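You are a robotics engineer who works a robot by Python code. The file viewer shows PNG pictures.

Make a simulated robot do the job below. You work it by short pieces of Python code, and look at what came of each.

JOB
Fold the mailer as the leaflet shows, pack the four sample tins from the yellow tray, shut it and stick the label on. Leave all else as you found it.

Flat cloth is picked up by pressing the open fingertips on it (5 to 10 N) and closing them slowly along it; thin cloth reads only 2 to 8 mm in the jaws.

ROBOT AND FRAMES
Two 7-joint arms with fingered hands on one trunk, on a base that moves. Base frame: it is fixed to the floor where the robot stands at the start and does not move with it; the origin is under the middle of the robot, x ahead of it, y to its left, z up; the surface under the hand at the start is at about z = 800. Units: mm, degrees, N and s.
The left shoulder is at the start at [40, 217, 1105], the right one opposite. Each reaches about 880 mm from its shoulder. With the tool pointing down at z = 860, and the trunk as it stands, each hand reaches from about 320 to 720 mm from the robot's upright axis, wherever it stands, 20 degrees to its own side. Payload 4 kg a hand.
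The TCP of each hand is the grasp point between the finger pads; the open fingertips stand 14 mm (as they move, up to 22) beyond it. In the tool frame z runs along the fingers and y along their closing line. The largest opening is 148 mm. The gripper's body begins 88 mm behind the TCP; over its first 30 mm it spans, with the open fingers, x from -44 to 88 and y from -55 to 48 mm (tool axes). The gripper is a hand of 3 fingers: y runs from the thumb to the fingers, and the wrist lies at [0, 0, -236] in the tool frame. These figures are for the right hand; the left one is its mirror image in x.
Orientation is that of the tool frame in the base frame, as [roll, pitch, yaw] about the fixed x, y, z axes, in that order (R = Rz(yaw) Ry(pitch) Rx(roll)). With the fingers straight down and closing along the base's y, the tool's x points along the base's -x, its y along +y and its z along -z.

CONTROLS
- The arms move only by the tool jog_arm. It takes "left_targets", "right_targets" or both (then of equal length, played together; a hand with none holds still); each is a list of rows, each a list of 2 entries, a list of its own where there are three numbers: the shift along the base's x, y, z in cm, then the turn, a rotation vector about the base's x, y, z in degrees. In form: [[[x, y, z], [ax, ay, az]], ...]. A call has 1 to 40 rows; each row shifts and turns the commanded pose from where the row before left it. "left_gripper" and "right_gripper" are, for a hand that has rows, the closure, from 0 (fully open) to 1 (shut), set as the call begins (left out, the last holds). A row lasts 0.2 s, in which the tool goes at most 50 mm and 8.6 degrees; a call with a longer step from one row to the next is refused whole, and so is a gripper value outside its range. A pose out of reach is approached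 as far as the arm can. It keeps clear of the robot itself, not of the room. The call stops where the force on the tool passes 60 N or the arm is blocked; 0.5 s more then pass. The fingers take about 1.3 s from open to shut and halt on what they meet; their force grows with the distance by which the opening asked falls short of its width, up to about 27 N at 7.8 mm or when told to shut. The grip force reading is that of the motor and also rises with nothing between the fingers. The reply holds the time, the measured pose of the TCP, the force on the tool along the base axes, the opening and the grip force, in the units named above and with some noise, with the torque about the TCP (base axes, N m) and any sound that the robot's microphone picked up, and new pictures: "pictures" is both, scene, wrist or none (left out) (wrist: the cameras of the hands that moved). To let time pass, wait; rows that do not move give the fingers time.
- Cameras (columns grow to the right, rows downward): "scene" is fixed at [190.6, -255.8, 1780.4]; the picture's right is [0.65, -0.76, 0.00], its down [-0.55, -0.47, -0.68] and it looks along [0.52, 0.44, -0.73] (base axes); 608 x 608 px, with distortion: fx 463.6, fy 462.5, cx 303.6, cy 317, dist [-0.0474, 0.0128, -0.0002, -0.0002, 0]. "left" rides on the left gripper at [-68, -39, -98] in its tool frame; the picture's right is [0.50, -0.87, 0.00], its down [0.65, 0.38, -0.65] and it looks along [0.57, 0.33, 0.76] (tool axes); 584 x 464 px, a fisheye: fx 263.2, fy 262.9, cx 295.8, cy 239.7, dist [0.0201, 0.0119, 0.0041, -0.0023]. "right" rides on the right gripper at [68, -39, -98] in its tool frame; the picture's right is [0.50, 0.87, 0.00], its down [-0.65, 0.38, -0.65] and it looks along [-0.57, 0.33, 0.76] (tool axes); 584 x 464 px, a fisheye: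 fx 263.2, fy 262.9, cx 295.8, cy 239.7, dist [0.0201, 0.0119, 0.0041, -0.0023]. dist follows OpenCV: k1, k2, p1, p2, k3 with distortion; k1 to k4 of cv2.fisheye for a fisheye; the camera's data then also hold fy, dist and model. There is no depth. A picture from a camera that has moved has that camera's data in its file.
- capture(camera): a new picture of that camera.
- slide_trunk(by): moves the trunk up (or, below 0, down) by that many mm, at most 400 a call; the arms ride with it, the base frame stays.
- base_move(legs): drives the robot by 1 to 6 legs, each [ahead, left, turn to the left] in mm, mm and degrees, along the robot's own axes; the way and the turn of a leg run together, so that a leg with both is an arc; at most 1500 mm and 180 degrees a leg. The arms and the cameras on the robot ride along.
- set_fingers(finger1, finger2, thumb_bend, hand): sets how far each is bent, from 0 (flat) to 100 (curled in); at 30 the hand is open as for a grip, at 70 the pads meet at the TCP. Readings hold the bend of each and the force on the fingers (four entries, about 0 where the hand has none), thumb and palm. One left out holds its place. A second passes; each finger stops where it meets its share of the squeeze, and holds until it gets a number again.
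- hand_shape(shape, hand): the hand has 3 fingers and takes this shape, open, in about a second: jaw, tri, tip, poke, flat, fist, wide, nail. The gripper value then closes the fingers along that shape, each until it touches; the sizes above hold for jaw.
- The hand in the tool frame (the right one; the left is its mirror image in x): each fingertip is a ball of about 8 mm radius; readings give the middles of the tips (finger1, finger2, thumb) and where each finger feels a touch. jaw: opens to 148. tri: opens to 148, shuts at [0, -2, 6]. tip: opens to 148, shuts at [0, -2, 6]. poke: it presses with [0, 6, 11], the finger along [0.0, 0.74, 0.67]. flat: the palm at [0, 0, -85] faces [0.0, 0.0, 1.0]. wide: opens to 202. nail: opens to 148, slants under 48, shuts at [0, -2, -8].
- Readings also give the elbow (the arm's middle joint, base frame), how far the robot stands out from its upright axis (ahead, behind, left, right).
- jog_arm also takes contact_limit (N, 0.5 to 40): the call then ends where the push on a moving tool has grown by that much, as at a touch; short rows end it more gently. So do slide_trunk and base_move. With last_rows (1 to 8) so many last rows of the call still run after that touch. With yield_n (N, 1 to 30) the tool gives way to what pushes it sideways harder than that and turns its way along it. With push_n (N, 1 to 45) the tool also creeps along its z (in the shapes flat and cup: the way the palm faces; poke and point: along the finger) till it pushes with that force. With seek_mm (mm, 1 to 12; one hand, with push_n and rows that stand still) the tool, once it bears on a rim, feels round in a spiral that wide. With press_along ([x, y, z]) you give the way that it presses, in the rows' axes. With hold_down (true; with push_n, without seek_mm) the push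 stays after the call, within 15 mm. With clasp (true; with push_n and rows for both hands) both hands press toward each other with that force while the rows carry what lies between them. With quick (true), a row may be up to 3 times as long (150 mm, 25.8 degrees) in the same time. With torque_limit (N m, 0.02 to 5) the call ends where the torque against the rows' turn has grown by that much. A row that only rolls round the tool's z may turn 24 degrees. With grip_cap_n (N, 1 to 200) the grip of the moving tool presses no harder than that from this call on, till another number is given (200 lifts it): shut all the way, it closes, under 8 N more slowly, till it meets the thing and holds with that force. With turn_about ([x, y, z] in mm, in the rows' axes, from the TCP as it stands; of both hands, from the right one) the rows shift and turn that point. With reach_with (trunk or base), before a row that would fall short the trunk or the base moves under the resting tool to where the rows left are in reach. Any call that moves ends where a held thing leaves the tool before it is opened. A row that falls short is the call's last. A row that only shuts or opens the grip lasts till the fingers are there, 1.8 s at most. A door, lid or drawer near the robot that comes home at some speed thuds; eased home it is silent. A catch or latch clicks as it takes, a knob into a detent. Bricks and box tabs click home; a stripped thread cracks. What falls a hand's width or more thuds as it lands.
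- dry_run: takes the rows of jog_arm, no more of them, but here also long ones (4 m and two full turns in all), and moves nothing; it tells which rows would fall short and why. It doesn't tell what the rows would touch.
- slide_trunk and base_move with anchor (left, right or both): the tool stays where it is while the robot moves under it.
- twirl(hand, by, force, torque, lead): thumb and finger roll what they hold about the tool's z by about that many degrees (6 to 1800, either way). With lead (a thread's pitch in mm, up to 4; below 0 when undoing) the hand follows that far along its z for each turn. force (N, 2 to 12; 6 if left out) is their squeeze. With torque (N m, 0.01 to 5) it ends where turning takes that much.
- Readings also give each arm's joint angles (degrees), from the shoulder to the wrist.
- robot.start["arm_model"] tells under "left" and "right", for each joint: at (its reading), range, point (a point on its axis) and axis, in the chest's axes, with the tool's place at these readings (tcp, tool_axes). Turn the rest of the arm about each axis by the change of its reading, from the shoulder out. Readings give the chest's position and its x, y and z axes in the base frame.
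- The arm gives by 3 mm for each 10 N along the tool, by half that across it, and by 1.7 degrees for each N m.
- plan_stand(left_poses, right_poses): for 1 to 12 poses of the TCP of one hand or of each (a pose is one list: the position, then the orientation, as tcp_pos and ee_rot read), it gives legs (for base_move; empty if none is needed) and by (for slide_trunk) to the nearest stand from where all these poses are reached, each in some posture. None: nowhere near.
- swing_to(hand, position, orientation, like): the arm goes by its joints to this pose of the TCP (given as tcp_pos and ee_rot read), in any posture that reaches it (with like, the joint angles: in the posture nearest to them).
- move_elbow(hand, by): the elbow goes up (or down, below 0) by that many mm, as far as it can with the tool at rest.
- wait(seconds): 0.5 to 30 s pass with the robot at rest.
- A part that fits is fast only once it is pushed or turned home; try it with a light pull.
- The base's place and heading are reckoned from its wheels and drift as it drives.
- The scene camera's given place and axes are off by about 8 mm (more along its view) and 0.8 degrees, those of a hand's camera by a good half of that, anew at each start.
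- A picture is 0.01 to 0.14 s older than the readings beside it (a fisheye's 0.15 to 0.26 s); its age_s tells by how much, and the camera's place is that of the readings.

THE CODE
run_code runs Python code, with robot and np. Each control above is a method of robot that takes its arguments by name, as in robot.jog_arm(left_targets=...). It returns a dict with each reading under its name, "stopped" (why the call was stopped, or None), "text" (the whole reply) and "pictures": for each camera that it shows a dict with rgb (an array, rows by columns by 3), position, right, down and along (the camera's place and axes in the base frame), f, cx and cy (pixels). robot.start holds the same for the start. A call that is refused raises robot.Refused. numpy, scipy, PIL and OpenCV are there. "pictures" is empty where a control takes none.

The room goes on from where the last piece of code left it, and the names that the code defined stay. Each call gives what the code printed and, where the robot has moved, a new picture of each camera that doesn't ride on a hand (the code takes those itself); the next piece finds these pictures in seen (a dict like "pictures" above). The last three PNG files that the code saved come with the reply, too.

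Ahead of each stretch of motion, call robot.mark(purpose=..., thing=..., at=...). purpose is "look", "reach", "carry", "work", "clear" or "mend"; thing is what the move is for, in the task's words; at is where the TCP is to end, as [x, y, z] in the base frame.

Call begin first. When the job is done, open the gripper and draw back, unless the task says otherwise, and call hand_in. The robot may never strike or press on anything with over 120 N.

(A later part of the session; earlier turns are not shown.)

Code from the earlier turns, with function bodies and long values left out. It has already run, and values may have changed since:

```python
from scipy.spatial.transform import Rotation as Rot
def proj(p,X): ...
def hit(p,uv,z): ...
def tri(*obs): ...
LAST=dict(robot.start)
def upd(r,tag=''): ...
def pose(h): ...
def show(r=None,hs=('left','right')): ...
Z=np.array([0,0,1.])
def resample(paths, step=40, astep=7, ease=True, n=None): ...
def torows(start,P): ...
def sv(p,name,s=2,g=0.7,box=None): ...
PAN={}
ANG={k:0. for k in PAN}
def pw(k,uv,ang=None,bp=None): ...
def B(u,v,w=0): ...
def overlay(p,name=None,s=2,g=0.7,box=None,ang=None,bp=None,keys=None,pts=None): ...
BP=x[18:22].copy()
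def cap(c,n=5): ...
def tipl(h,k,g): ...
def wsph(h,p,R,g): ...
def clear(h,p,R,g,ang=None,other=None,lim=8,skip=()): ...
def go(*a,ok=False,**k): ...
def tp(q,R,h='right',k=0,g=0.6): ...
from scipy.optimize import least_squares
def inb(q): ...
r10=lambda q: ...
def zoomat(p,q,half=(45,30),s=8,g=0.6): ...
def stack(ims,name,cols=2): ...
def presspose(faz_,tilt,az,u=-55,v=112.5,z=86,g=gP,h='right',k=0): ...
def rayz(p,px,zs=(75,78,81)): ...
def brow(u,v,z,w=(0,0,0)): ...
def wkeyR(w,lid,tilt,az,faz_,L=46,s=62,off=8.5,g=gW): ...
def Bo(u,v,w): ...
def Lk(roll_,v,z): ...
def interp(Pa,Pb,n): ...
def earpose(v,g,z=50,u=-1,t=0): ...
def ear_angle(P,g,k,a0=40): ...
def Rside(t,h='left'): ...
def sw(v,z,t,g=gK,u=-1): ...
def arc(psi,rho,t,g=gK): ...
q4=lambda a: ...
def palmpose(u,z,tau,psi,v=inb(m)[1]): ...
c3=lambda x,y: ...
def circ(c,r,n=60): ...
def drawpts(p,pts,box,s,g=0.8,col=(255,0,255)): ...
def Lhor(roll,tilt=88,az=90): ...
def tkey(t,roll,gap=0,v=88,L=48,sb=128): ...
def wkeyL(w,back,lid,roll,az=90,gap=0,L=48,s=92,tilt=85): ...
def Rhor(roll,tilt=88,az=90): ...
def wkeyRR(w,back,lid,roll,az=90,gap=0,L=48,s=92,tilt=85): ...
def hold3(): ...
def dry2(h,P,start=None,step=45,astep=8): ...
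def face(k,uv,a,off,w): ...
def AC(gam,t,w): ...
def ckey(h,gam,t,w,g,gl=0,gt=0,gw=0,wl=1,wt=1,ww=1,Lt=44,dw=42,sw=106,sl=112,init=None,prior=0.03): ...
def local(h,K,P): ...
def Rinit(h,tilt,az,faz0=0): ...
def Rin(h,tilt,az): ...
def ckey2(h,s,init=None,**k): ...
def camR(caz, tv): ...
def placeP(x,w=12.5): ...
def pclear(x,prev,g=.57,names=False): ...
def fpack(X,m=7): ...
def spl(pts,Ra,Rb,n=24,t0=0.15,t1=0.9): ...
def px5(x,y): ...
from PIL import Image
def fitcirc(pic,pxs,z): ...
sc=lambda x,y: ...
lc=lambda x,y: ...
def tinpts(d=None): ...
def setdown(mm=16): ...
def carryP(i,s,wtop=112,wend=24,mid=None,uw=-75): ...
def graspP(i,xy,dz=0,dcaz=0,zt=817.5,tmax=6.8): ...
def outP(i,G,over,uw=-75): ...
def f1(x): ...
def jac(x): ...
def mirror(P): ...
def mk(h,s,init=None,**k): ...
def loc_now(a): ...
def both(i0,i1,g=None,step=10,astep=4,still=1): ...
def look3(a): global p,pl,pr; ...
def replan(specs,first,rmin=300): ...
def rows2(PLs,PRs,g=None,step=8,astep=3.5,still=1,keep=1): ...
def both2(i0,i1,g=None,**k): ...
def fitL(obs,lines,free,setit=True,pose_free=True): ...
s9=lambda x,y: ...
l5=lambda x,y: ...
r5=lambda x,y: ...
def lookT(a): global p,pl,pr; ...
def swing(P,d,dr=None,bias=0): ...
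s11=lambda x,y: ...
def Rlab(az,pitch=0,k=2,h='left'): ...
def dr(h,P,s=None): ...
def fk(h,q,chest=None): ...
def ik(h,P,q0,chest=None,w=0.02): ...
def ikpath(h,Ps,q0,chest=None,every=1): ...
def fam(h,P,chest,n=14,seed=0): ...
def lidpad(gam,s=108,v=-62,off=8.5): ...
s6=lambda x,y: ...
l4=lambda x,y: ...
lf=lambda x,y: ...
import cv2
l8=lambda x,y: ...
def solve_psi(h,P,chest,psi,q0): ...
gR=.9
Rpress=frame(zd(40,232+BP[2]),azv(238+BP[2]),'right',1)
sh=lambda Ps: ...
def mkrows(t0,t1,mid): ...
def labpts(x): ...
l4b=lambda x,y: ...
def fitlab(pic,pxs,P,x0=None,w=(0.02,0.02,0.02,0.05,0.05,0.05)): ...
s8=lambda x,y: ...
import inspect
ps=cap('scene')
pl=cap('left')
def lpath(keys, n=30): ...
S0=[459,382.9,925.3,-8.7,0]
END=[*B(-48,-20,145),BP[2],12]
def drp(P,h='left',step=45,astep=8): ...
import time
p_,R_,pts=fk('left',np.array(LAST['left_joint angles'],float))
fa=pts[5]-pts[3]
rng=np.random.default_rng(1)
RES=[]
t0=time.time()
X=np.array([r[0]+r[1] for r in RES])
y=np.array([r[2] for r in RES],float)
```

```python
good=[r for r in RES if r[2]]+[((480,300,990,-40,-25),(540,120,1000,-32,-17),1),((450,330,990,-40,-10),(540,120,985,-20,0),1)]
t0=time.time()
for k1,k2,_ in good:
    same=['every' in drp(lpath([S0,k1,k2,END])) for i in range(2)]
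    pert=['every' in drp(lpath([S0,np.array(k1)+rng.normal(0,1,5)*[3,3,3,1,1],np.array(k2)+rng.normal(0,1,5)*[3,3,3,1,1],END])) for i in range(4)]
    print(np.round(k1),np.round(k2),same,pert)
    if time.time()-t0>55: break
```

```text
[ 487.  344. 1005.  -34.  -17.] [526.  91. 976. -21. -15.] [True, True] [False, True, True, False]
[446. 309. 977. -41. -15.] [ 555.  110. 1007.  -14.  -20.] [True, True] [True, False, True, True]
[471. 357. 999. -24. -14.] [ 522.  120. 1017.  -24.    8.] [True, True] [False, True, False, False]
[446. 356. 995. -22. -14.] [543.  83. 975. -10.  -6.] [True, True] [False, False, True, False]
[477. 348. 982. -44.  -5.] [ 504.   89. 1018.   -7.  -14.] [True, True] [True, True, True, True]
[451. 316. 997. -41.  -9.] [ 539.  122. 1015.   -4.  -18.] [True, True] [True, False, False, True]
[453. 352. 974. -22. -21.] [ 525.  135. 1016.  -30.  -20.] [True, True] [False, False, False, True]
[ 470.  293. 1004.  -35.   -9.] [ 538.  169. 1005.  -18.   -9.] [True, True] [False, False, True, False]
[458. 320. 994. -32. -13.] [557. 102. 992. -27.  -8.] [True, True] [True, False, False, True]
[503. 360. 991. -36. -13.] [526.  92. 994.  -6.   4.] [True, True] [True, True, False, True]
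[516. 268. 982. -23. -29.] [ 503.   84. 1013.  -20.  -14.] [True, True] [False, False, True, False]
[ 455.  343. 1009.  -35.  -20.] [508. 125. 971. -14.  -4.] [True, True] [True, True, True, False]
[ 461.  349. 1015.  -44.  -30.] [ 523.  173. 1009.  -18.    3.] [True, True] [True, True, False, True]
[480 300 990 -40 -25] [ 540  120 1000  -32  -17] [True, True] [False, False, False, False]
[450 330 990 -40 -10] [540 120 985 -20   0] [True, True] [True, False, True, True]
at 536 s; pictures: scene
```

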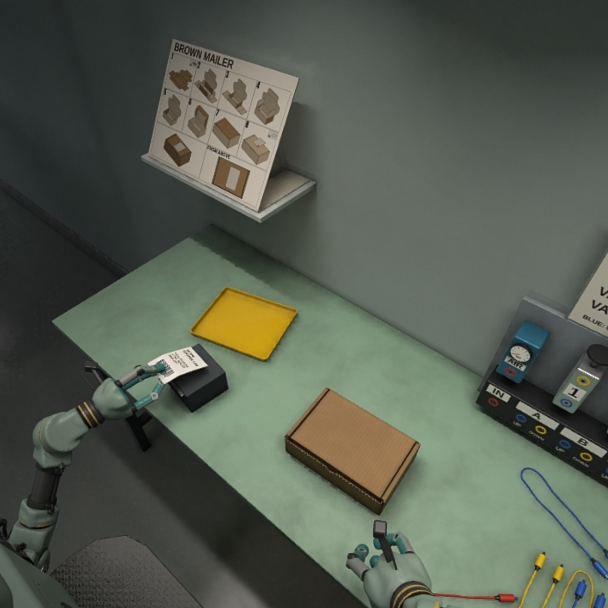

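```python
mu=np.array([477,348,985,-44,-7,504,89,1015,-7,-12.]); sd=np.array([15,15,10,6,6,15,20,10,6,6.])
R2=[]; t0=time.time()
while time.time()-t0<110:
    x=mu+sd*rng.normal(size=10); R2.append((x,'every' in drp(lpath([S0,x[:5],x[5:],END]))))
X=np.array([r[0] for r in R2]); y=np.array([r[1] for r in R2],float); print(len(y),y.mean())
print([float(round(np.corrcoef(X[:,i],y)[0,1],2)) for i in range(10)]); print(X[y>0].mean(0).round(1))
```

```text
210 0.5523809523809524
[-0.06, 0.15, 0.06, -0.19, -0.24, 0.12, 0.02, -0.06, 0.03, -0.23]
[ 477.1  350.6  984.7  -44.9   -8.4  507.8   91.  1013.9   -6.7  -13. ]
at 536 s; pictures: scene
```

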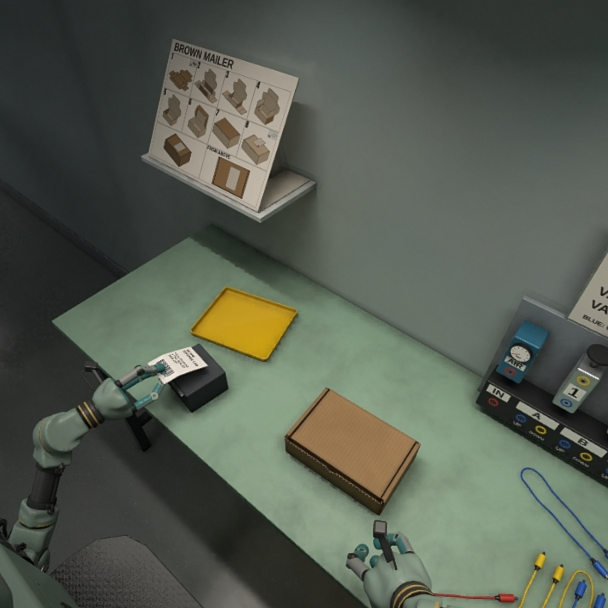

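```python
mu=np.array([475,358,988,-50,-14,520,95,1008,-6,-19.]); sd=np.array([10,10,8,4,4,12,15,8,4,4.])
R3=[]; t0=time.time()
while time.time()-t0<80:
    x=mu+sd*rng.normal(size=10); R3.append((x,'every' in drp(lpath([S0,x[:5],x[5:],END]))))
X=np.array([r[0] for r in R3]); y=np.array([r[1] for r in R3],float); print(len(y),y.mean())
print([float(round(np.corrcoef(X[:,i],y)[0,1],2)) for i in range(10)]); print(X[y>0].mean(0).round(1))
```

```text
174 0.7931034482758621
[0.1, 0.01, 0.0, -0.09, 0.33, 0.09, -0.04, 0.22, 0.1, 0.29]
[ 474.5  356.9  987.7  -50.1  -13.6  521.3   95.1 1008.3   -6.   -18.3]
at 536 s; pictures: scene
```

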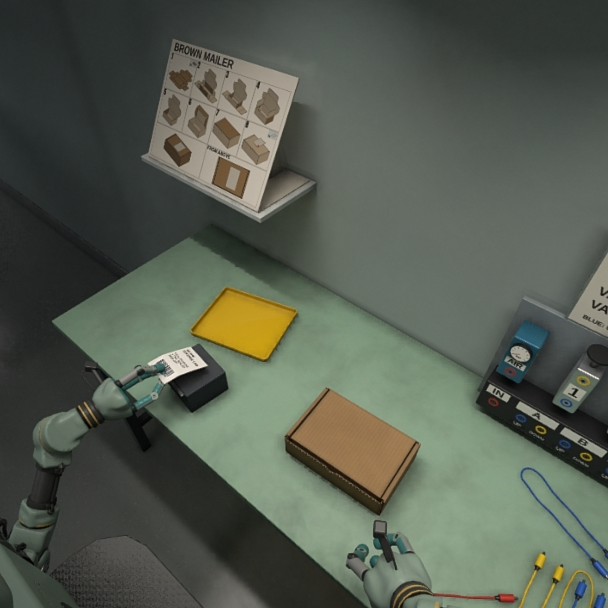

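```python
xk=np.array([475,358,988,-50,-11,524,95,1012,-6,-13.])
print(['every' in drp(lpath([S0,*(xk+np.array([3,3,3,1,1]*2)*rng.normal(size=10)).reshape(2,5),END])) for i in range(16)])
PL=lpath([S0,xk[:5],xk[5:],END]); print(drp(PL))
pr,Rr=pose('right')
SR,NR=wsph('right',pr,Rr,0.9)
for p,R in PL[::3]+[PL[-1]]:
    SL,NL=wsph('left',p,R,1.0); d=np.linalg.norm(SL[:,None,:3]-SR[None,:,:3],axis=2)-SL[:,None,3]-SR[None,:,3]
    print(p.round(),d.min().round(),clear('left',p,R,1.0))
```

```text
[True, True, True, True, True, True, True, True, True, True, True, True, True, True, True, True]
17 every row is in reach
[459. 383. 932.] 538.0 []
[462. 379. 953.] 537.0 []
[466. 373. 970.] 533.0 []
[472. 363. 984.] 524.0 []
[479. 343. 993.] 504.0 []
[ 490.  282. 1002.] 441.0 []
[ 503.  199. 1008.] 358.0 []
[ 519.  117. 1012.] 268.0 []
[ 538.   50. 1004.] 191.0 []
[564. -14. 974.] 116.0 []
[583. -57. 947.] 62.0 []
at 536 s; pictures: scene
```

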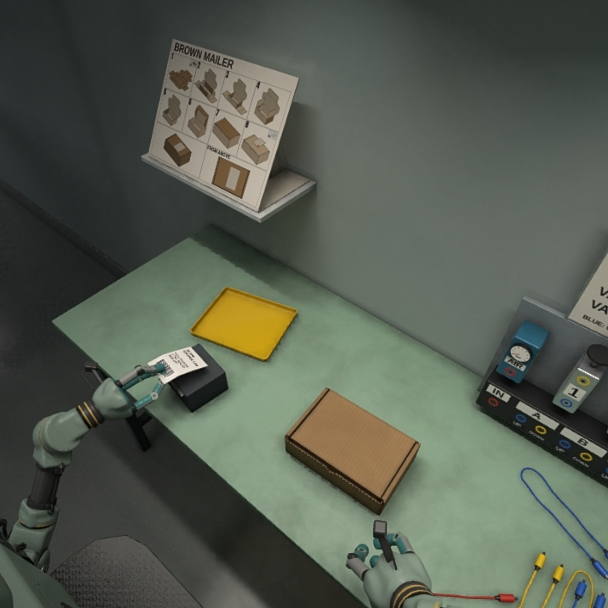

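```python
END=[*B(-48,-20,152),BP[2],12]
PL=lpath([S0,xk[:5],xk[5:],END]); t=drp(PL); print(t); assert 'every' in t
robot.mark(purpose='carry',thing='label',at=[float(v) for v in END[:3]])
r=go(left=PL,step=45,astep=8,ok=True); show(r)
pl=cap('left'); sv(pl,'b.png',2,0.8)
pr_=cap('right'); sv(pr_,'c.png',2,0.8)
ps=cap('scene'); sv(ps,'a.png',5,0.8,(220,350,460,590))
```

```text
17 every row is in reach
stopped: None | clock 541.5
left p [582.1, -57.7, 953.4] rot [-102.1, 0.1, -86.5] F [0.6, 0.2, 0.2] T [0.0, -0.03, 0.0] w 0.9 gf 15.3 ff [0.0, 0.0, 0.0, 0.0, 12.6, 0.1]
   tips [[586.0, -52.2, 950.3], [587.0, -62.0, 950.7], [589.8, -57.2, 960.2]] q [37.8, -9.2, -50.8, 105.3, -5.2, -104.4, -101.7] bend [71.0, 71.0, 69.0]
right p [437.9, -206.6, 976.0] rot [-162.6, -36.6, 27.2] F [0.3, 0.4, 0.6] T [0.0, 0.0, 0.0] w 15.4 gf 0.1 ff [0.0, 0.1, 0.0, 0.1, 0.0, 0.1]
   tips [[453.8, -203.4, 977.3], [435.5, -213.7, 961.8], [431.0, -192.3, 974.9]] q [88.4, 69.3, -77.0, 127.9, -105.8, 70.0, -82.7] bend [66.0, 66.0, 66.0]
   > left_touch: [-, -, [-0.1, -4.1, 4.4]]
   > left joints allow a turn about the tool's z of: [170.0, -20.0]
   > stops so far: 1
at 542 s; pictures: scene, b.png, c.png, a.png
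```

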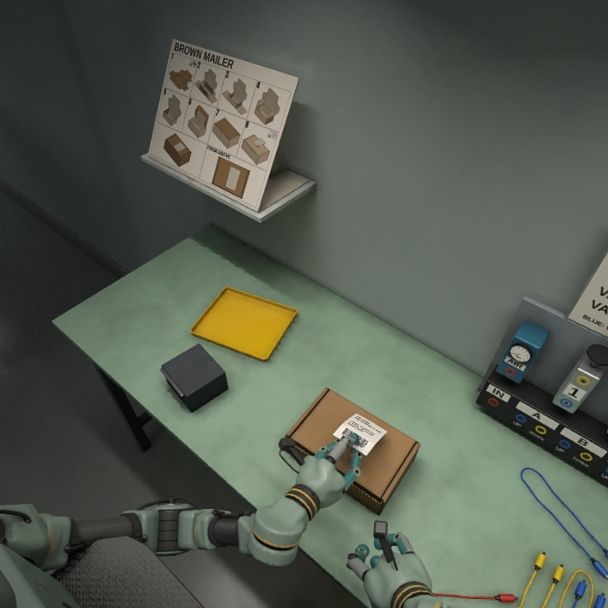

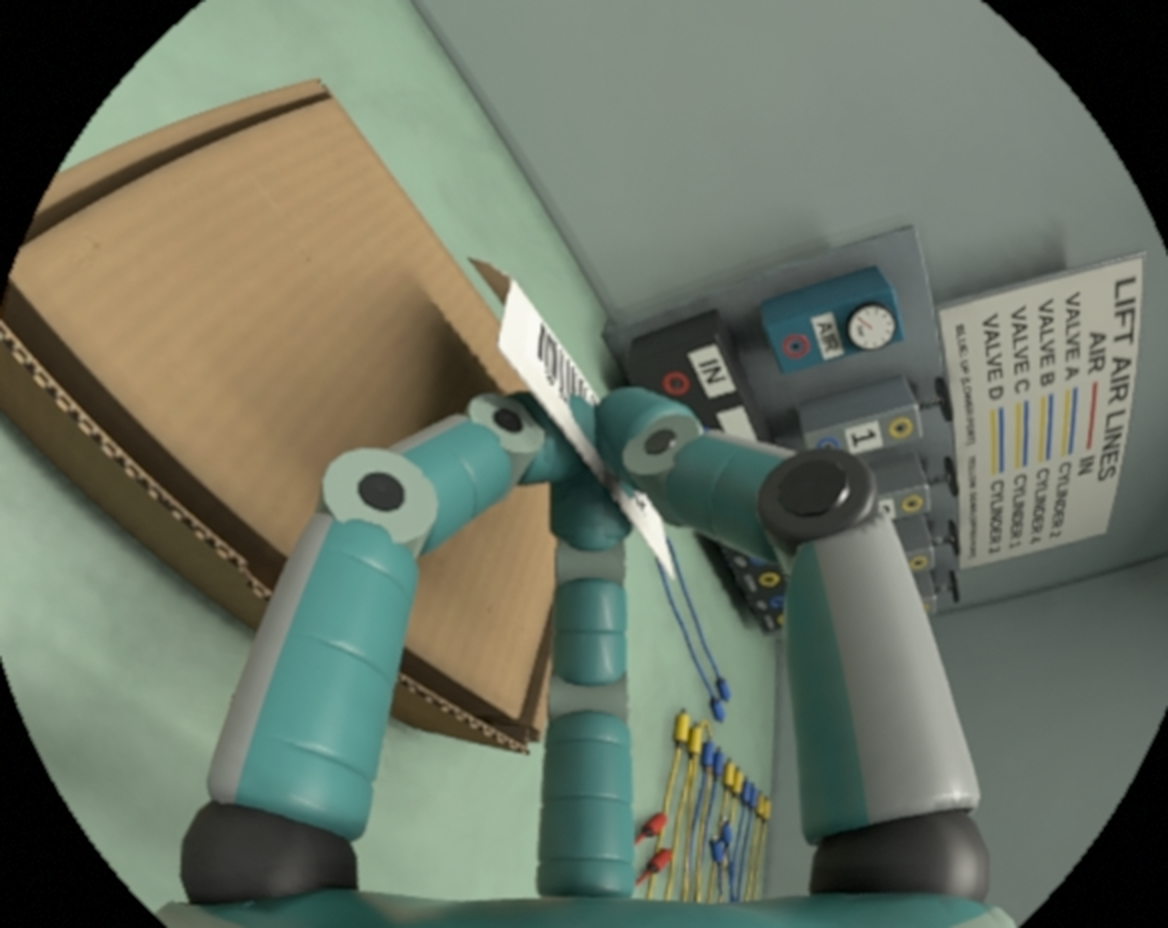

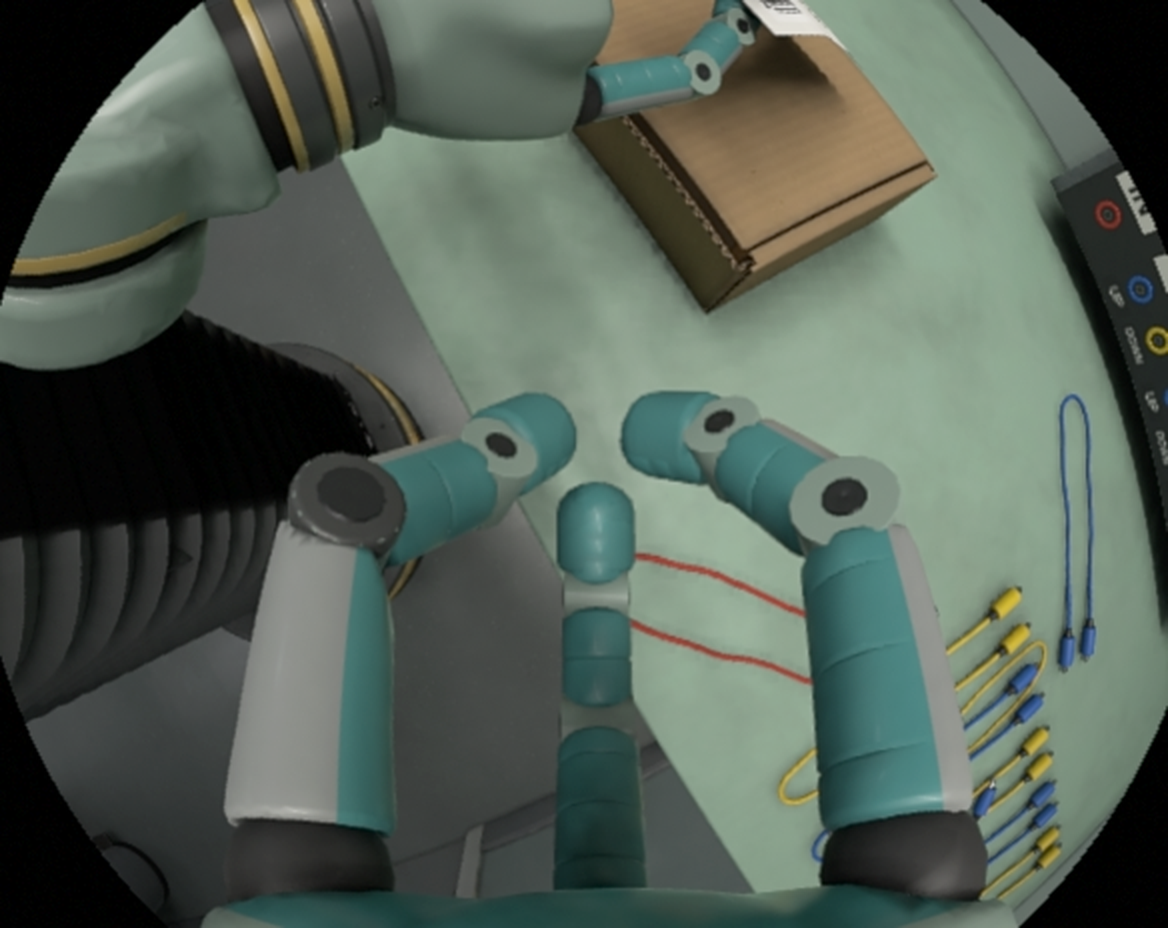

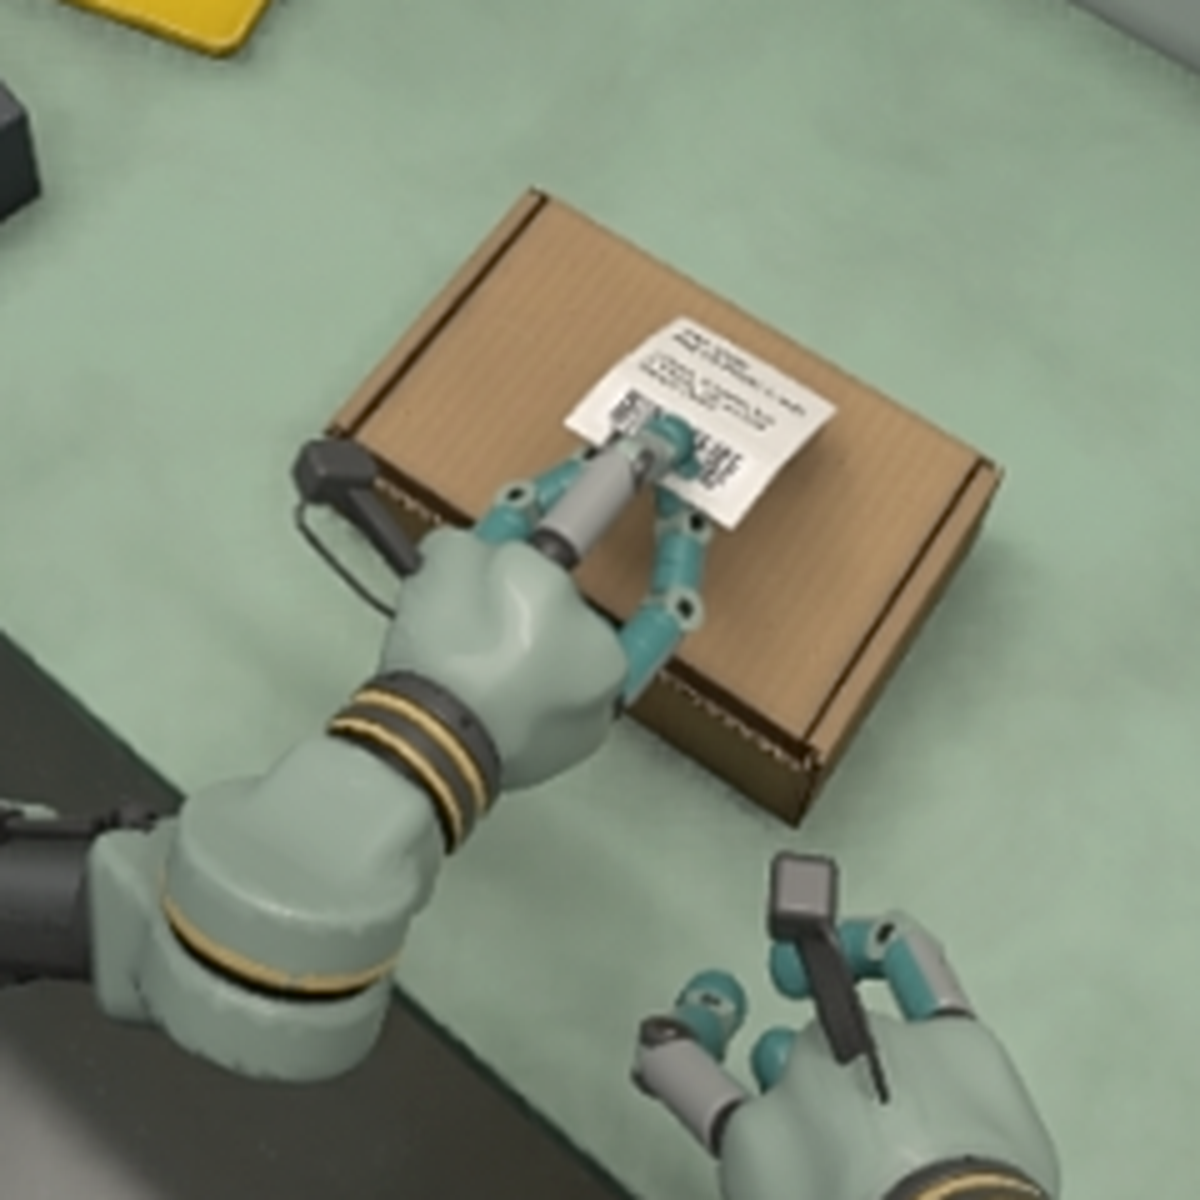

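```python
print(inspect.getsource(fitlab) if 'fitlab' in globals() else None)
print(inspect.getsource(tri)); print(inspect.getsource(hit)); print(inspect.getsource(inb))
ps=cap('scene',12)
def labpts(p,R,a2,a3,dx=0,yaw=0,z0=-8,y0=-4):
    L=115/3; S=[np.array([0,y0,z0])]
    for a in (0,a2,a3): S.append(S[-1]+L*np.array([0,np.sin(np.radians(a)),np.cos(np.radians(a))]))
    Q=Rot.from_euler('y',yaw,degrees=True).as_matrix()
    return np.array([[p+R@(Q@(s+[sx*38,0,0])+[dx,0,0]) for s in S] for sx in(-1,1)])
p,R=pose('left'); LP=labpts(p,R,19,25).reshape(-1,3); print([inb(q).round(1).tolist() for q in LP])
overlay(ps,'a.png',8,0.8,(280,375,430,525),pts=LP,keys=['lid'] if 'lid' in PAN else None)
overlay(pl,'b.png',2,0.8,pts=LP)
overlay(pr_,'c.png',4,0.8,(270,0,490,170),pts=LP)
print(list(PAN),ANG)
```

```text
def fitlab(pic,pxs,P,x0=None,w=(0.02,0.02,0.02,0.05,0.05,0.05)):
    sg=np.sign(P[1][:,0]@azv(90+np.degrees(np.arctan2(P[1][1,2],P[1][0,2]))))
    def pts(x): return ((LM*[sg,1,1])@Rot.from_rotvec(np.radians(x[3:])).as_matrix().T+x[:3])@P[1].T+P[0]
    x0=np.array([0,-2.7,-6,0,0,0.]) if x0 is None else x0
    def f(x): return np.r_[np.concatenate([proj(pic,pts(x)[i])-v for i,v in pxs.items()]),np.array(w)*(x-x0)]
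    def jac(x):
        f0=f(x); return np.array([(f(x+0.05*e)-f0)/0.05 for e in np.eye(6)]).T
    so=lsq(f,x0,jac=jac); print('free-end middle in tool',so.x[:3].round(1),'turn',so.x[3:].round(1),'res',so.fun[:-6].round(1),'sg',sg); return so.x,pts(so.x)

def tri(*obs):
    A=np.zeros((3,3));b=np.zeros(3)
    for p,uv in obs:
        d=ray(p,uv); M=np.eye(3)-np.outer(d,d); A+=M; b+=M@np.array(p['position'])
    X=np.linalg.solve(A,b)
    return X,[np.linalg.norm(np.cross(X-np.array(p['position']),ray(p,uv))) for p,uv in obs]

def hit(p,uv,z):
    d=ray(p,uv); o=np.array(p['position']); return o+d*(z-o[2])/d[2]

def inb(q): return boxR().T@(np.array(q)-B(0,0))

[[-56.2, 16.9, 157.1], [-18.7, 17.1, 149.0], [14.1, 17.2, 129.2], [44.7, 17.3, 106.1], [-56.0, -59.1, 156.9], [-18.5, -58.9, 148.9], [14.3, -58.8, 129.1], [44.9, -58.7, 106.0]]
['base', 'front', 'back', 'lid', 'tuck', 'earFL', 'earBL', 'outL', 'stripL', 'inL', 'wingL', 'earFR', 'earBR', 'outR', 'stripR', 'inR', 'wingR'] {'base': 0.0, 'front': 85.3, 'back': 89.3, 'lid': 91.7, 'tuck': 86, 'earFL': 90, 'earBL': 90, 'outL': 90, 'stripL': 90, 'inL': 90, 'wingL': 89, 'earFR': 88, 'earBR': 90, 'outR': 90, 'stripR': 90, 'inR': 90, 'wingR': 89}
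at 542 s; pictures: a.png, b.png, c.png
```

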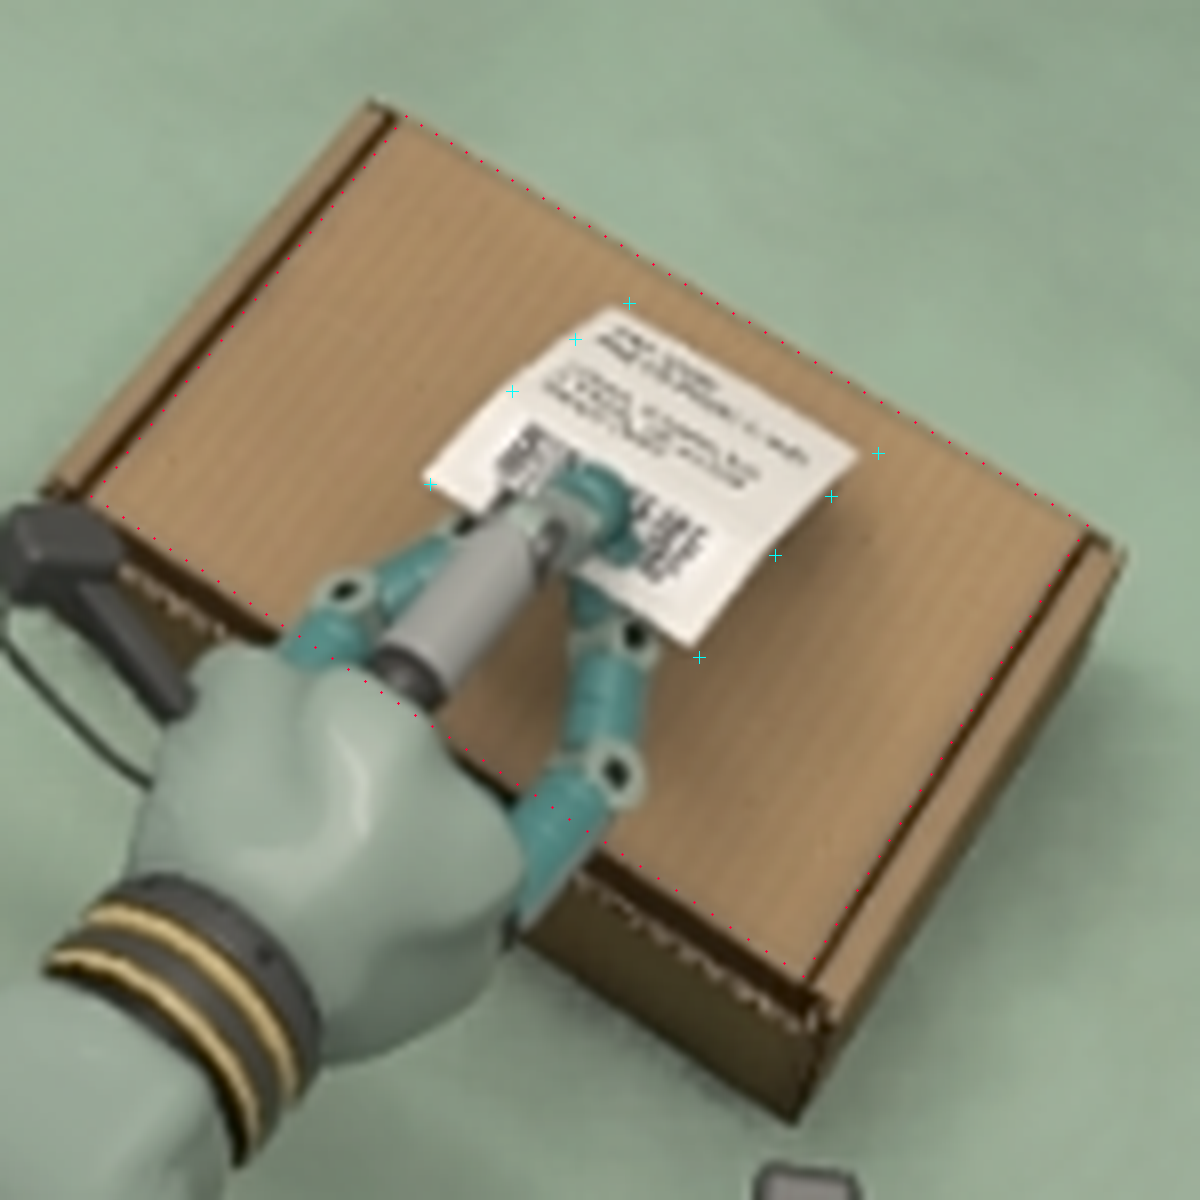

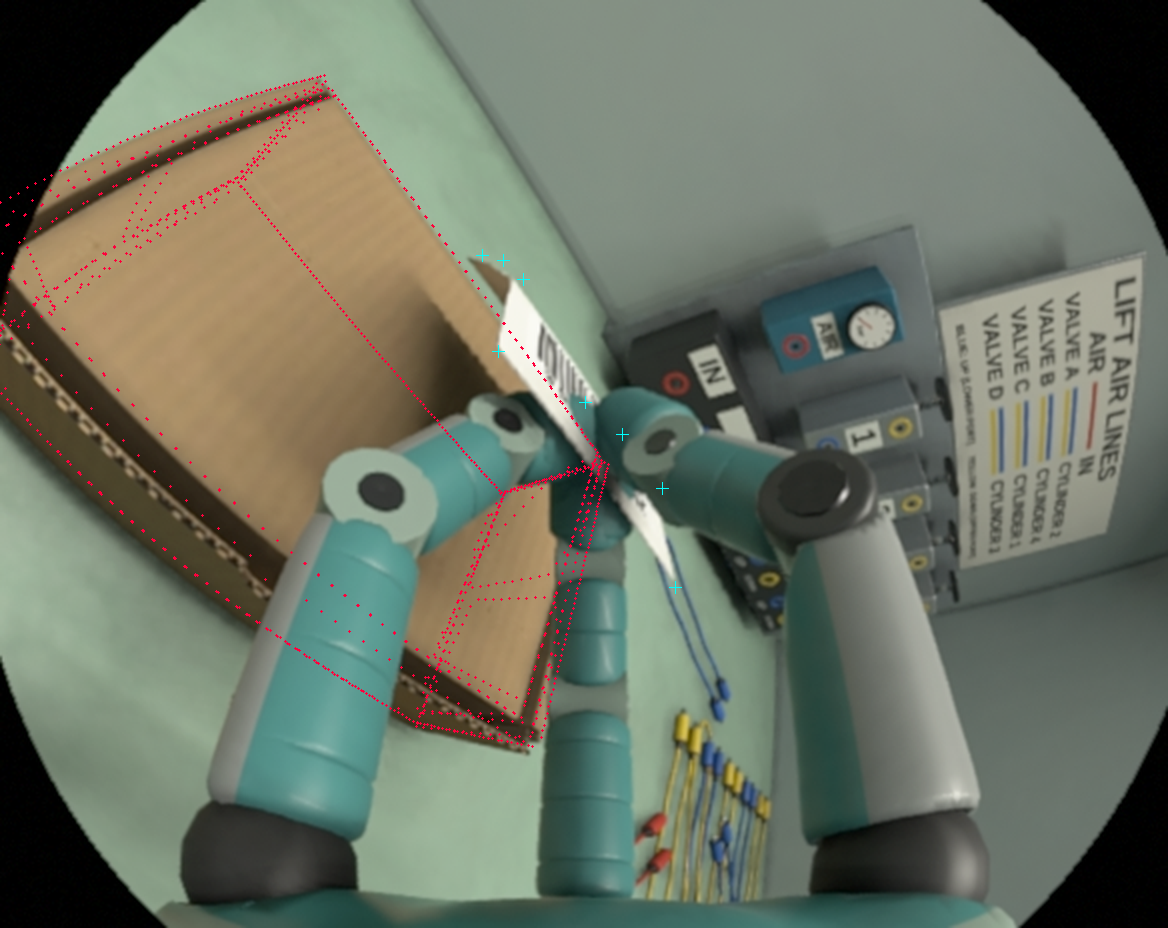

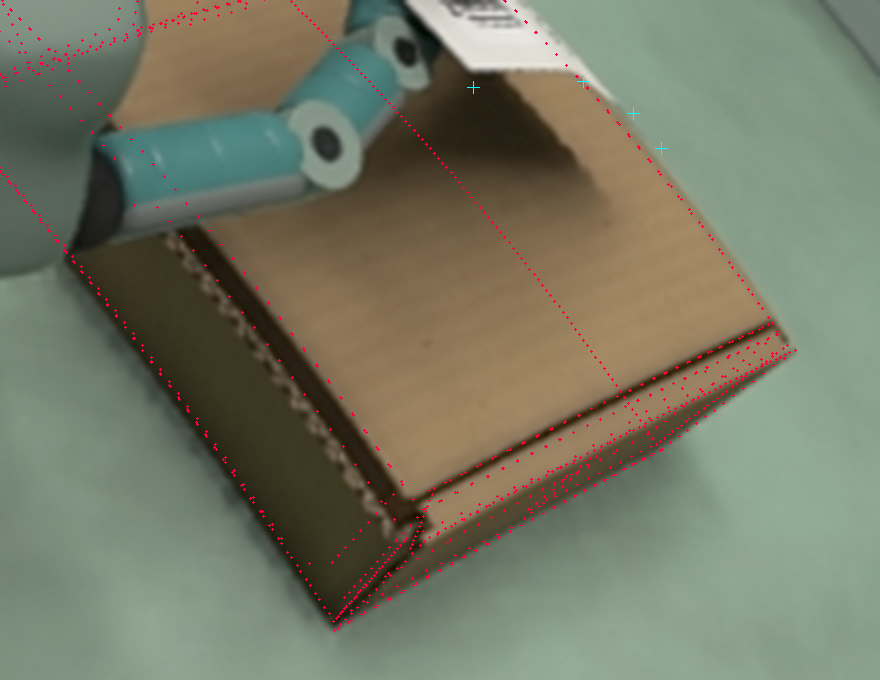

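```python
def px(x,y,s,o=(0,0)): return np.array([(x+0.5)/s-0.5+o[0],(y+0.5)/s-0.5+o[1]])
obs=[(ps,0,px(422,477,8,(280,375)),2),(ps,4,px(695,648,8,(280,375)),2),(ps,3,px(612,304,8,(280,375)),2),(ps,7,px(859,457,8,(280,375)),2),
     (pl,0,px(499,346,2),1),(pl,1,px(512,279,2),1),(pl,4,px(674,579,2),1),(pl,3,px(469,258,2),1),(pr_,4,px(470,70,4,(270,0)),.5),(pr_,5,px(578,70,4,(270,0)),.5)]
def lp2(x):
    a1,a2,a3,dx,yaw,z0,y0,L=x; S=[np.array([0,y0,z0])]
    for a in (a1,a2,a3): S.append(S[-1]+L/3*np.array([0,np.sin(np.radians(a)),np.cos(np.radians(a))]))
    Q=Rot.from_euler('y',yaw,degrees=True).as_matrix()
    return np.array([[p+R@(Q@(s+[sx*38,0,0])+[dx,0,0]) for s in S] for sx in(-1,1)]).reshape(-1,3)
x0=np.array([0,19,25,0,0,-8,-4,115.])
f=lambda x:np.r_[np.concatenate([w*(proj(c,lp2(x)[i])-v) for c,i,v,w in obs]),(x-x0)*[.1,.1,.1,.1,.1,.1,.3,.3],0.3*((x[2]-x[1])-(x[1]-x[0])/3.5)]
so=least_squares(f,x0,diff_step=None,jac=lambda x:np.array([(f(x+0.05*e)-f(x))/0.05 for e in np.eye(8)]).T); XL=so.x; print(XL.round(1),so.fun[:20].round(1))
print([inb(q).round(1).tolist() for q in lp2(XL)])
# leaflet rectified from the scene camera
im=cap('scene',25)['rgb']; src=np.float32([[173.5,39.3],[298,77.7],[259.3,208.5],[149.8,154]]); W,H=1000,800
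M=cv2.getPerspectiveTransform(src,np.float32([[0,0],[W,0],[W,H],[0,H]])); Image.fromarray(cv2.warpPerspective(np.asarray(im).astype(np.uint8),M,(W,H),flags=cv2.INTER_LANCZOS4)).save('a.png')
import glob,os; print(sorted(glob.glob('*.png'))[:100])
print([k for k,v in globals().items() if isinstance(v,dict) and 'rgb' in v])
```

```text
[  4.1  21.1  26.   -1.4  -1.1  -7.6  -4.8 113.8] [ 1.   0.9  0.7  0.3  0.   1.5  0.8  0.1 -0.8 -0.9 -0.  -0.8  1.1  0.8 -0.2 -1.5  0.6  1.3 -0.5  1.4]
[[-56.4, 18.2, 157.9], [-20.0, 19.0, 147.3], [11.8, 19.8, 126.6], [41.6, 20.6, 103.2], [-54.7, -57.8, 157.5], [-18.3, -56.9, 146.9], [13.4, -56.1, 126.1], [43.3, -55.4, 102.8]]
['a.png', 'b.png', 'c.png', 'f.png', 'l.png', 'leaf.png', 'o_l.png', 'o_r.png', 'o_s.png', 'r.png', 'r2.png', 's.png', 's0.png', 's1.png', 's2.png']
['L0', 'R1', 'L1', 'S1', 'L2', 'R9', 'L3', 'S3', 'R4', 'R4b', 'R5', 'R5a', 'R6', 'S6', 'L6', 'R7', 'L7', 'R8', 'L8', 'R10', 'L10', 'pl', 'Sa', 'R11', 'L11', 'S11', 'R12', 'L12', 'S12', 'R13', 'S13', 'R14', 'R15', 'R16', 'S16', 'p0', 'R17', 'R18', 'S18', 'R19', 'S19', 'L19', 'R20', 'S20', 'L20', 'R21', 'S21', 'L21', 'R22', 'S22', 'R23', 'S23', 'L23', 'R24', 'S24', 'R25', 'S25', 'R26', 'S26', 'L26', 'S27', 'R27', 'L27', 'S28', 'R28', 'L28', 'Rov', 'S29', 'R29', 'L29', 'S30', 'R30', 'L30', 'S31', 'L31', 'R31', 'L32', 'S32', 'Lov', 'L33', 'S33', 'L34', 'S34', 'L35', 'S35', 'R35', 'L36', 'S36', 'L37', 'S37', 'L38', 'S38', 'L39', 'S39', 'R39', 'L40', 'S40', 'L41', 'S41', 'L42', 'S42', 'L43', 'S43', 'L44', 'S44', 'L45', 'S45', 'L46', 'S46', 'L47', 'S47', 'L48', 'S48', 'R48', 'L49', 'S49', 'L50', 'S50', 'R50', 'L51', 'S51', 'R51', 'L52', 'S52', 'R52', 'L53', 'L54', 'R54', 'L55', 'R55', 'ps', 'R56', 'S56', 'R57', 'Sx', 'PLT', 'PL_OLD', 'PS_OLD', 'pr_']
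at 542 s; pictures: a.png
```

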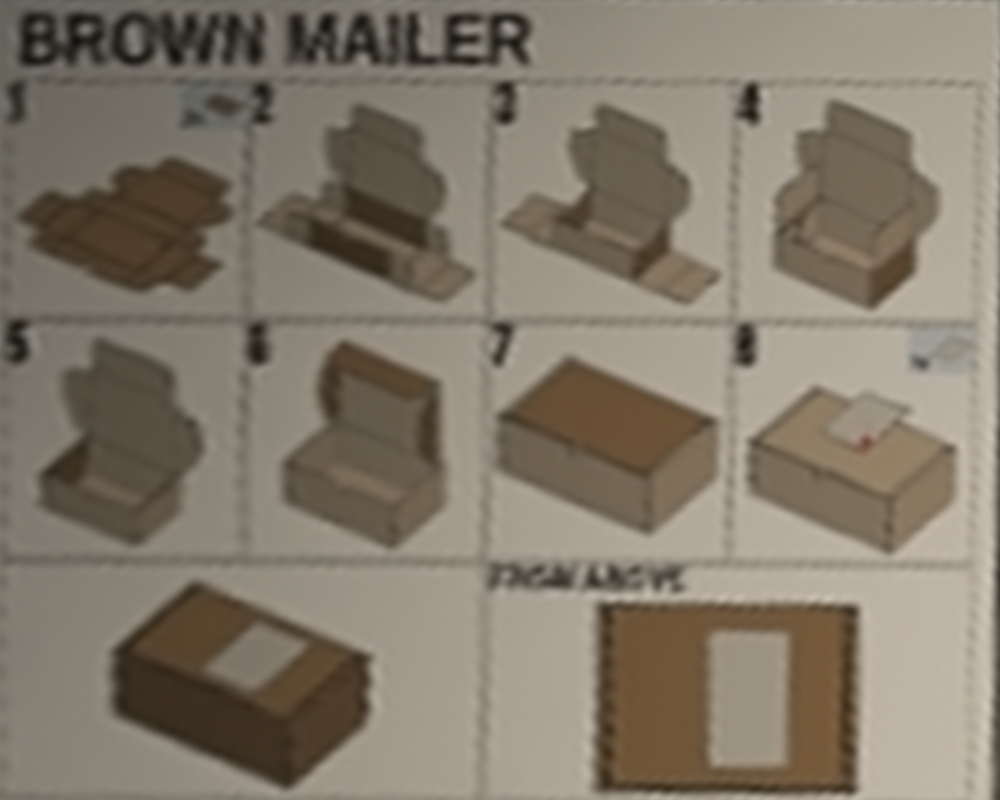

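```python
AZL=BP[2]-1.1
for pit in (4,8,12,16,20):
    for w in (108,104,100,96):
        print(pit,w,clear('left',B(-46,-21,w),Rlab(AZL,pit),1.0,lim=12))
PLf=(B(-46,-21,102),Rlab(AZL,12))
for w in (130,100,86):
    P=tp(B(39,-20,w),Rpress,'right',1,gR); print(w,P[0].round(),clear('right',*P,gR,other=('left',*PLf,1.0),lim=12))
    SL,NL=wsph('left',*PLf,1.0); SR,NR=wsph('right',*P,gR); d=np.linalg.norm(SL[:,None,:3]-SR[None,:,:3],axis=2)-SL[:,None,3]-SR[None,:,3]; i,j=np.unravel_index(d.argmin(),d.shape); print(d.min(),NL[i],NR[j])
    print([inb(P[0]+Rpress@tipl('right',k,gR)).round(1).tolist() for k in range(3)])
print(dr('left',[(B(-33,-21,125),Rlab(AZL,12)),PLf,(B(-90,-21,104),Rlab(AZL,12)),(B(-120,60,150),Rlab(AZL,12))]))
print(pw('lid',PAN['lid'][3]).round(1))
```

```text
4 108 ['front/f1m 9', 'lid/f0m 10', 'tuck/f1m 11']
4 104 ['front/f1m 5', 'lid/f0m 6', 'tuck/f1m 7']
4 100 ['front/f1m 1', 'lid/f0m 2', 'tuck/f1m 3']
4 96 ['front/f1m -3', 'lid/f0m -2', 'tuck/f1m -0']
8 108 ['front/f1m 11', 'lid/f0m 11']
8 104 ['front/f1m 7', 'lid/f0m 7', 'tuck/f1m 9']
8 100 ['front/f1m 3', 'lid/f0m 3', 'tuck/f1m 5']
8 96 ['front/f1m -1', 'lid/f0m -1', 'tuck/f1m 1']
12 108 ['lid/f0m 11']
12 104 ['front/f1m 9', 'lid/f0m 7', 'tuck/f1m 11']
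12 100 ['front/f1m 5', 'lid/f0m 3', 'tuck/f1m 7']
12 96 ['front/f1m 1', 'lid/f0m -1', 'tuck/f1m 3']
16 108 []
16 104 ['front/f1m 12', 'lid/f0m 8']
16 100 ['front/f1m 8', 'lid/f0m 4', 'tuck/f1m 8']
16 96 ['front/f1m 4', 'lid/f0m 0', 'tuck/f1m 4']
20 108 []
20 104 ['lid/f0m 9']
20 100 ['front/f1m 10', 'lid/f0m 5', 'tuck/f1m 10']
20 96 ['front/f1m 6', 'lid/f0m 1', 'tuck/f1m 6']
130 [673. -44. 946.] []
53.0860253560884 f2T f1m
[[58.6, -11.3, 145.9], [39.0, -20.0, 130.0], [36.1, 2.8, 143.5]]
100 [673. -44. 916.] []
43.80786491111975 f2m body
[[58.6, -11.3, 115.9], [39.0, -20.0, 100.0], [36.1, 2.8, 113.5]]
86 [673. -44. 902.] ['lid/f1m -0']
36.30649605515302 f2m body
[[58.6, -11.3, 101.9], [39.0, -20.0, 86.0], [36.1, 2.8, 99.5]]
every row is in reach
[[ 712.6 -138.7  877.5]
 [ 699.8   79.9  877.5]
 [ 551.1   71.2  874.9]
 [ 563.9 -147.4  874.9]]
at 542 s; pictures: scene
```

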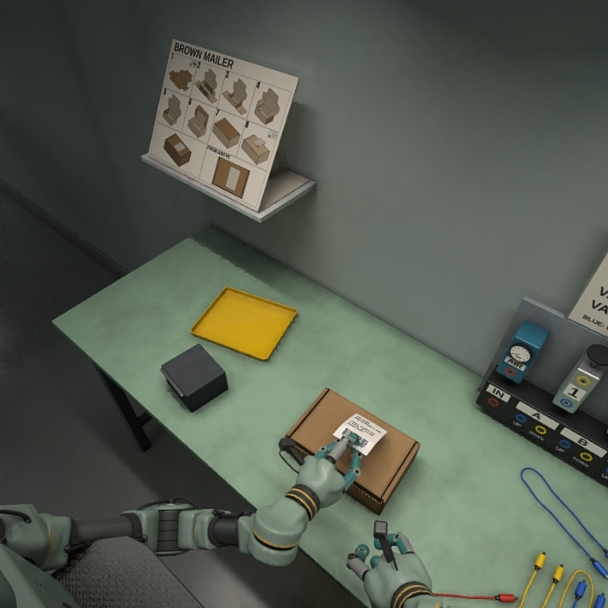

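```python
def Rtilt(t):
    z=Rpress[:,2]; ax=np.cross(z,-Z); ax/=np.linalg.norm(ax); return Rot.from_rotvec(ax*np.radians(40-t)).as_matrix()@Rpress
for t in (32,26,20,14):
    Rt=Rtilt(t)
    for u,w in ((39,85),(0,84),(-38,83)):
        P=tp(B(u,-20,w),Rt,'right',1,gR); S,N=wsph('right',*P,gR); zz=S[:,2]-S[:,3]-(802+w-8); o=np.argsort(zz)[:5]
        print(t,u,[(N[i],int(round(zz[i]))) for i in o],dr('right',[(P[0]+[-60,-60,90],Rt),(P[0]+[0,0,30],Rt),P])[:100])
    P=tp(B(39,-20,85),Rt,'right',1,gR)
    SL,NL=wsph('left',*PLf,1.0); SR,NR=wsph('right',*P,gR); d=np.linalg.norm(SL[:,None,:3]-SR[None,:,:3],axis=2)-SL[:,None,3]-SR[None,:,3]; i,j=np.unravel_index(d.argmin(),d.shape); print('  ',d.min(),NL[i],NR[j])
```

```text
32 39 [('f1T', 0), ('f1d', 0), ('f1d', 1), ('f1d', 1), ('f1m', 1)] every row is in reach
32 0 [('f1T', 0), ('f1d', 0), ('f1d', 1), ('f1d', 1), ('f1m', 1)] every row is in reach
32 -38 [('f1T', 0), ('f1d', 0), ('f1d', 1), ('f1d', 1), ('f1m', 1)] every row is in reach
   40.731442285884754 f2m body
26 39 [('f1T', 0), ('f1d', 1), ('f1d', 2), ('f1d', 3), ('f1m', 4)] every row is in reach
26 0 [('f1T', 0), ('f1d', 1), ('f1d', 2), ('f1d', 3), ('f1m', 4)] every row is in reach
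26 -38 [('f1T', 0), ('f1d', 1), ('f1d', 2), ('f1d', 3), ('f1m', 4)] every row is in reach
   45.384568346673305 f2m body
20 39 [('f1T', 0), ('f1d', 2), ('f1d', 3), ('f1d', 5), ('f1m', 6)] every row is in reach
20 0 [('f1T', 0), ('f1d', 2), ('f1d', 3), ('f1d', 5), ('f1m', 6)] every row is in reach
20 -38 [('f1T', 0), ('f1d', 2), ('f1d', 3), ('f1d', 5), ('f1m', 6)] every row is in reach
   46.82304331469362 f2T f1m
14 39 [('f1T', 0), ('f1d', 2), ('f1d', 4), ('f2T', 5), ('f0T', 6)] every row is in reach
14 0 [('f1T', 0), ('f1d', 2), ('f1d', 4), ('f2T', 5), ('f0T', 6)] every row is in reach
14 -38 [('f1T', 0), ('f1d', 2), ('f1d', 4), ('f2T', 5), ('f0T', 6)] every row is in reach
   47.723093504000474 f2T f1m
at 542 s; pictures: scene
```

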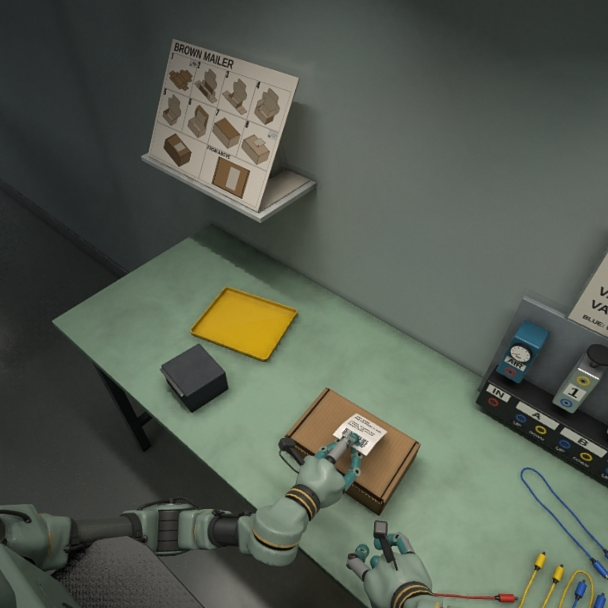

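```python
RP=Rtilt(22)
pL0=pose('left'); pR0=pose('right'); tip0=pR0[0]+pR0[1]@tipl('right',1,gR)
n=16
Lk=[pL0,(B(-35,-21,136),Rlab(AZL,12)),(B(-33.5,-21,125),Rlab(AZL,12)),(B(-40.3,-21,113),Rlab(AZL,13)),(B(-44.3,-21,101.5),Rlab(AZL,14))]
Lp=resample({'left':Lk},step=5,astep=7,ease=True,n=n)['left']
Rp=spl([tip0,B(-60,-165,185),B(39,-80,165),B(39,-20,135),B(39,-20,108)],pR0[1],RP,n=60,t0=0.05,t1=0.8)
Rp=[tp(q,R_,'right',1,gR) for q,R_ in Rp]
w=np.r_[0.5,np.ones(n-5),0.7,0.5,0.35,0.25]; idx=np.round(np.cumsum(w)/w.sum()*60).astype(int)-1; Rp=[Rp[i] for i in idx]
for a,b in zip(Lp,Rp):
    SL,NL=wsph('left',*a,1.0); SR,NR=wsph('right',*b,gR); d=np.linalg.norm(SL[:,None,:3]-SR[None,:,:3],axis=2)-SL[:,None,3]-SR[None,:,3]
    print(inb(a[0]).round(1),inb(b[0]).round(),d.min().round(),clear('right',*b,gR))
rl,rr=torows(pL0,Lp),torows(pR0,Rp)
t=robot.dry_run(left_targets=rl,right_targets=rr)['text'].split('\n')[0]; print(t); assert 'every' in t
robot.mark(purpose='carry',thing='label',at=Lp[-1][0].round(1).tolist())
r=upd(robot.jog_arm(left_targets=rl,right_targets=rr),'go'); show(r)
pl=cap('left'); sv(pl,'b.png',2,0.8)
pr_=cap('right'); 
TG=[B(u,v,75.5+u/57) for u in(-56,58) for v in(18,-58)]
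overlay(pr_,'c.png',2,0.8,pts=TG,keys=['lid'])
ps=cap('scene',10); overlay(ps,'a.png',8,0.8,(280,375,430,525),pts=TG,keys=['lid']);
```

```text
[-47.8 -21.  150. ] [-191. -161.  176.] 63.0 []
[-45.2 -21.  147.1] [-162. -159.  180.] 71.0 []
[-42.6 -21.  144.3] [-140. -156.  183.] 67.0 []
[-40.  -21.  141.4] [-112. -152.  186.] 67.0 []
[-37.4 -21.  138.6] [ -89. -146.  188.] 67.0 []
[-35.  -21.  135.6] [ -62. -137.  188.] 70.0 []
[-34.4 -21.  131.8] [ -40. -128.  188.] 73.0 []
[-33.9 -21.  128. ] [ -16. -113.  185.] 63.0 []
[-33.9 -21.  124.3] [  2. -98. 181.] 57.0 []
[-35.8 -21.  120.9] [ 20. -76. 174.] 55.0 []
[-37.7 -21.  117.5] [ 31. -57. 167.] 55.0 []
[-39.6 -21.  114.2] [ 40. -33. 155.] 57.0 []
[-41.1 -21.  110.6] [ 43. -20. 145.] 53.0 []
[-42.4 -21.  107. ] [ 44. -14. 136.] 51.0 []
[-43.7 -21.  103.3] [ 45. -10. 125.] 49.0 []
[-44.3 -21.  101.5] [ 45.  -9. 119.] 49.0 []
every row is in reach
stopped: None | clock 545.3
left p [587.3, -57.1, 904.4] rot [-104.1, -0.2, -88.1] F [0.3, -0.2, -0.2] T [0.03, -0.02, 0.0] w 0.9 gf 15.1 ff [0.0, 0.0, 0.0, 0.0, 12.6, 0.1]
   tips [[591.3, -51.8, 901.2], [592.0, -61.6, 901.5], [595.2, -56.8, 911.0]] q [35.4, -6.1, -53.1, 102.2, -6.4, -98.8, -99.0] bend [71.0, 71.0, 69.0]
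right p [676.3, -41.5, 921.5] rot [-171.2, -20.4, 31.8] F [-0.8, 0.6, 0.6] T [-0.01, 0.04, -0.02] w 15.4 gf 0.1 ff [0.0, 0.0, 0.1, 0.0, 0.0, 0.0]
   tips [[692.1, -38.3, 919.1], [671.6, -51.9, 910.1], [668.9, -27.8, 918.1]] q [93.3, 12.4, -89.6, 51.8, -106.5, 84.9, -109.6] bend [66.0, 66.0, 66.0]
   > left_touch: [-, -, [0.2, -4.3, 5.1]]
   > left joints allow a turn about the tool's z of: [170.0, -10.0]
   > right joints allow a turn about the tool's z of: [290.0, -60.0]
   > stops so far: 1
at 545 s; pictures: scene, b.png, c.png, a.png
```

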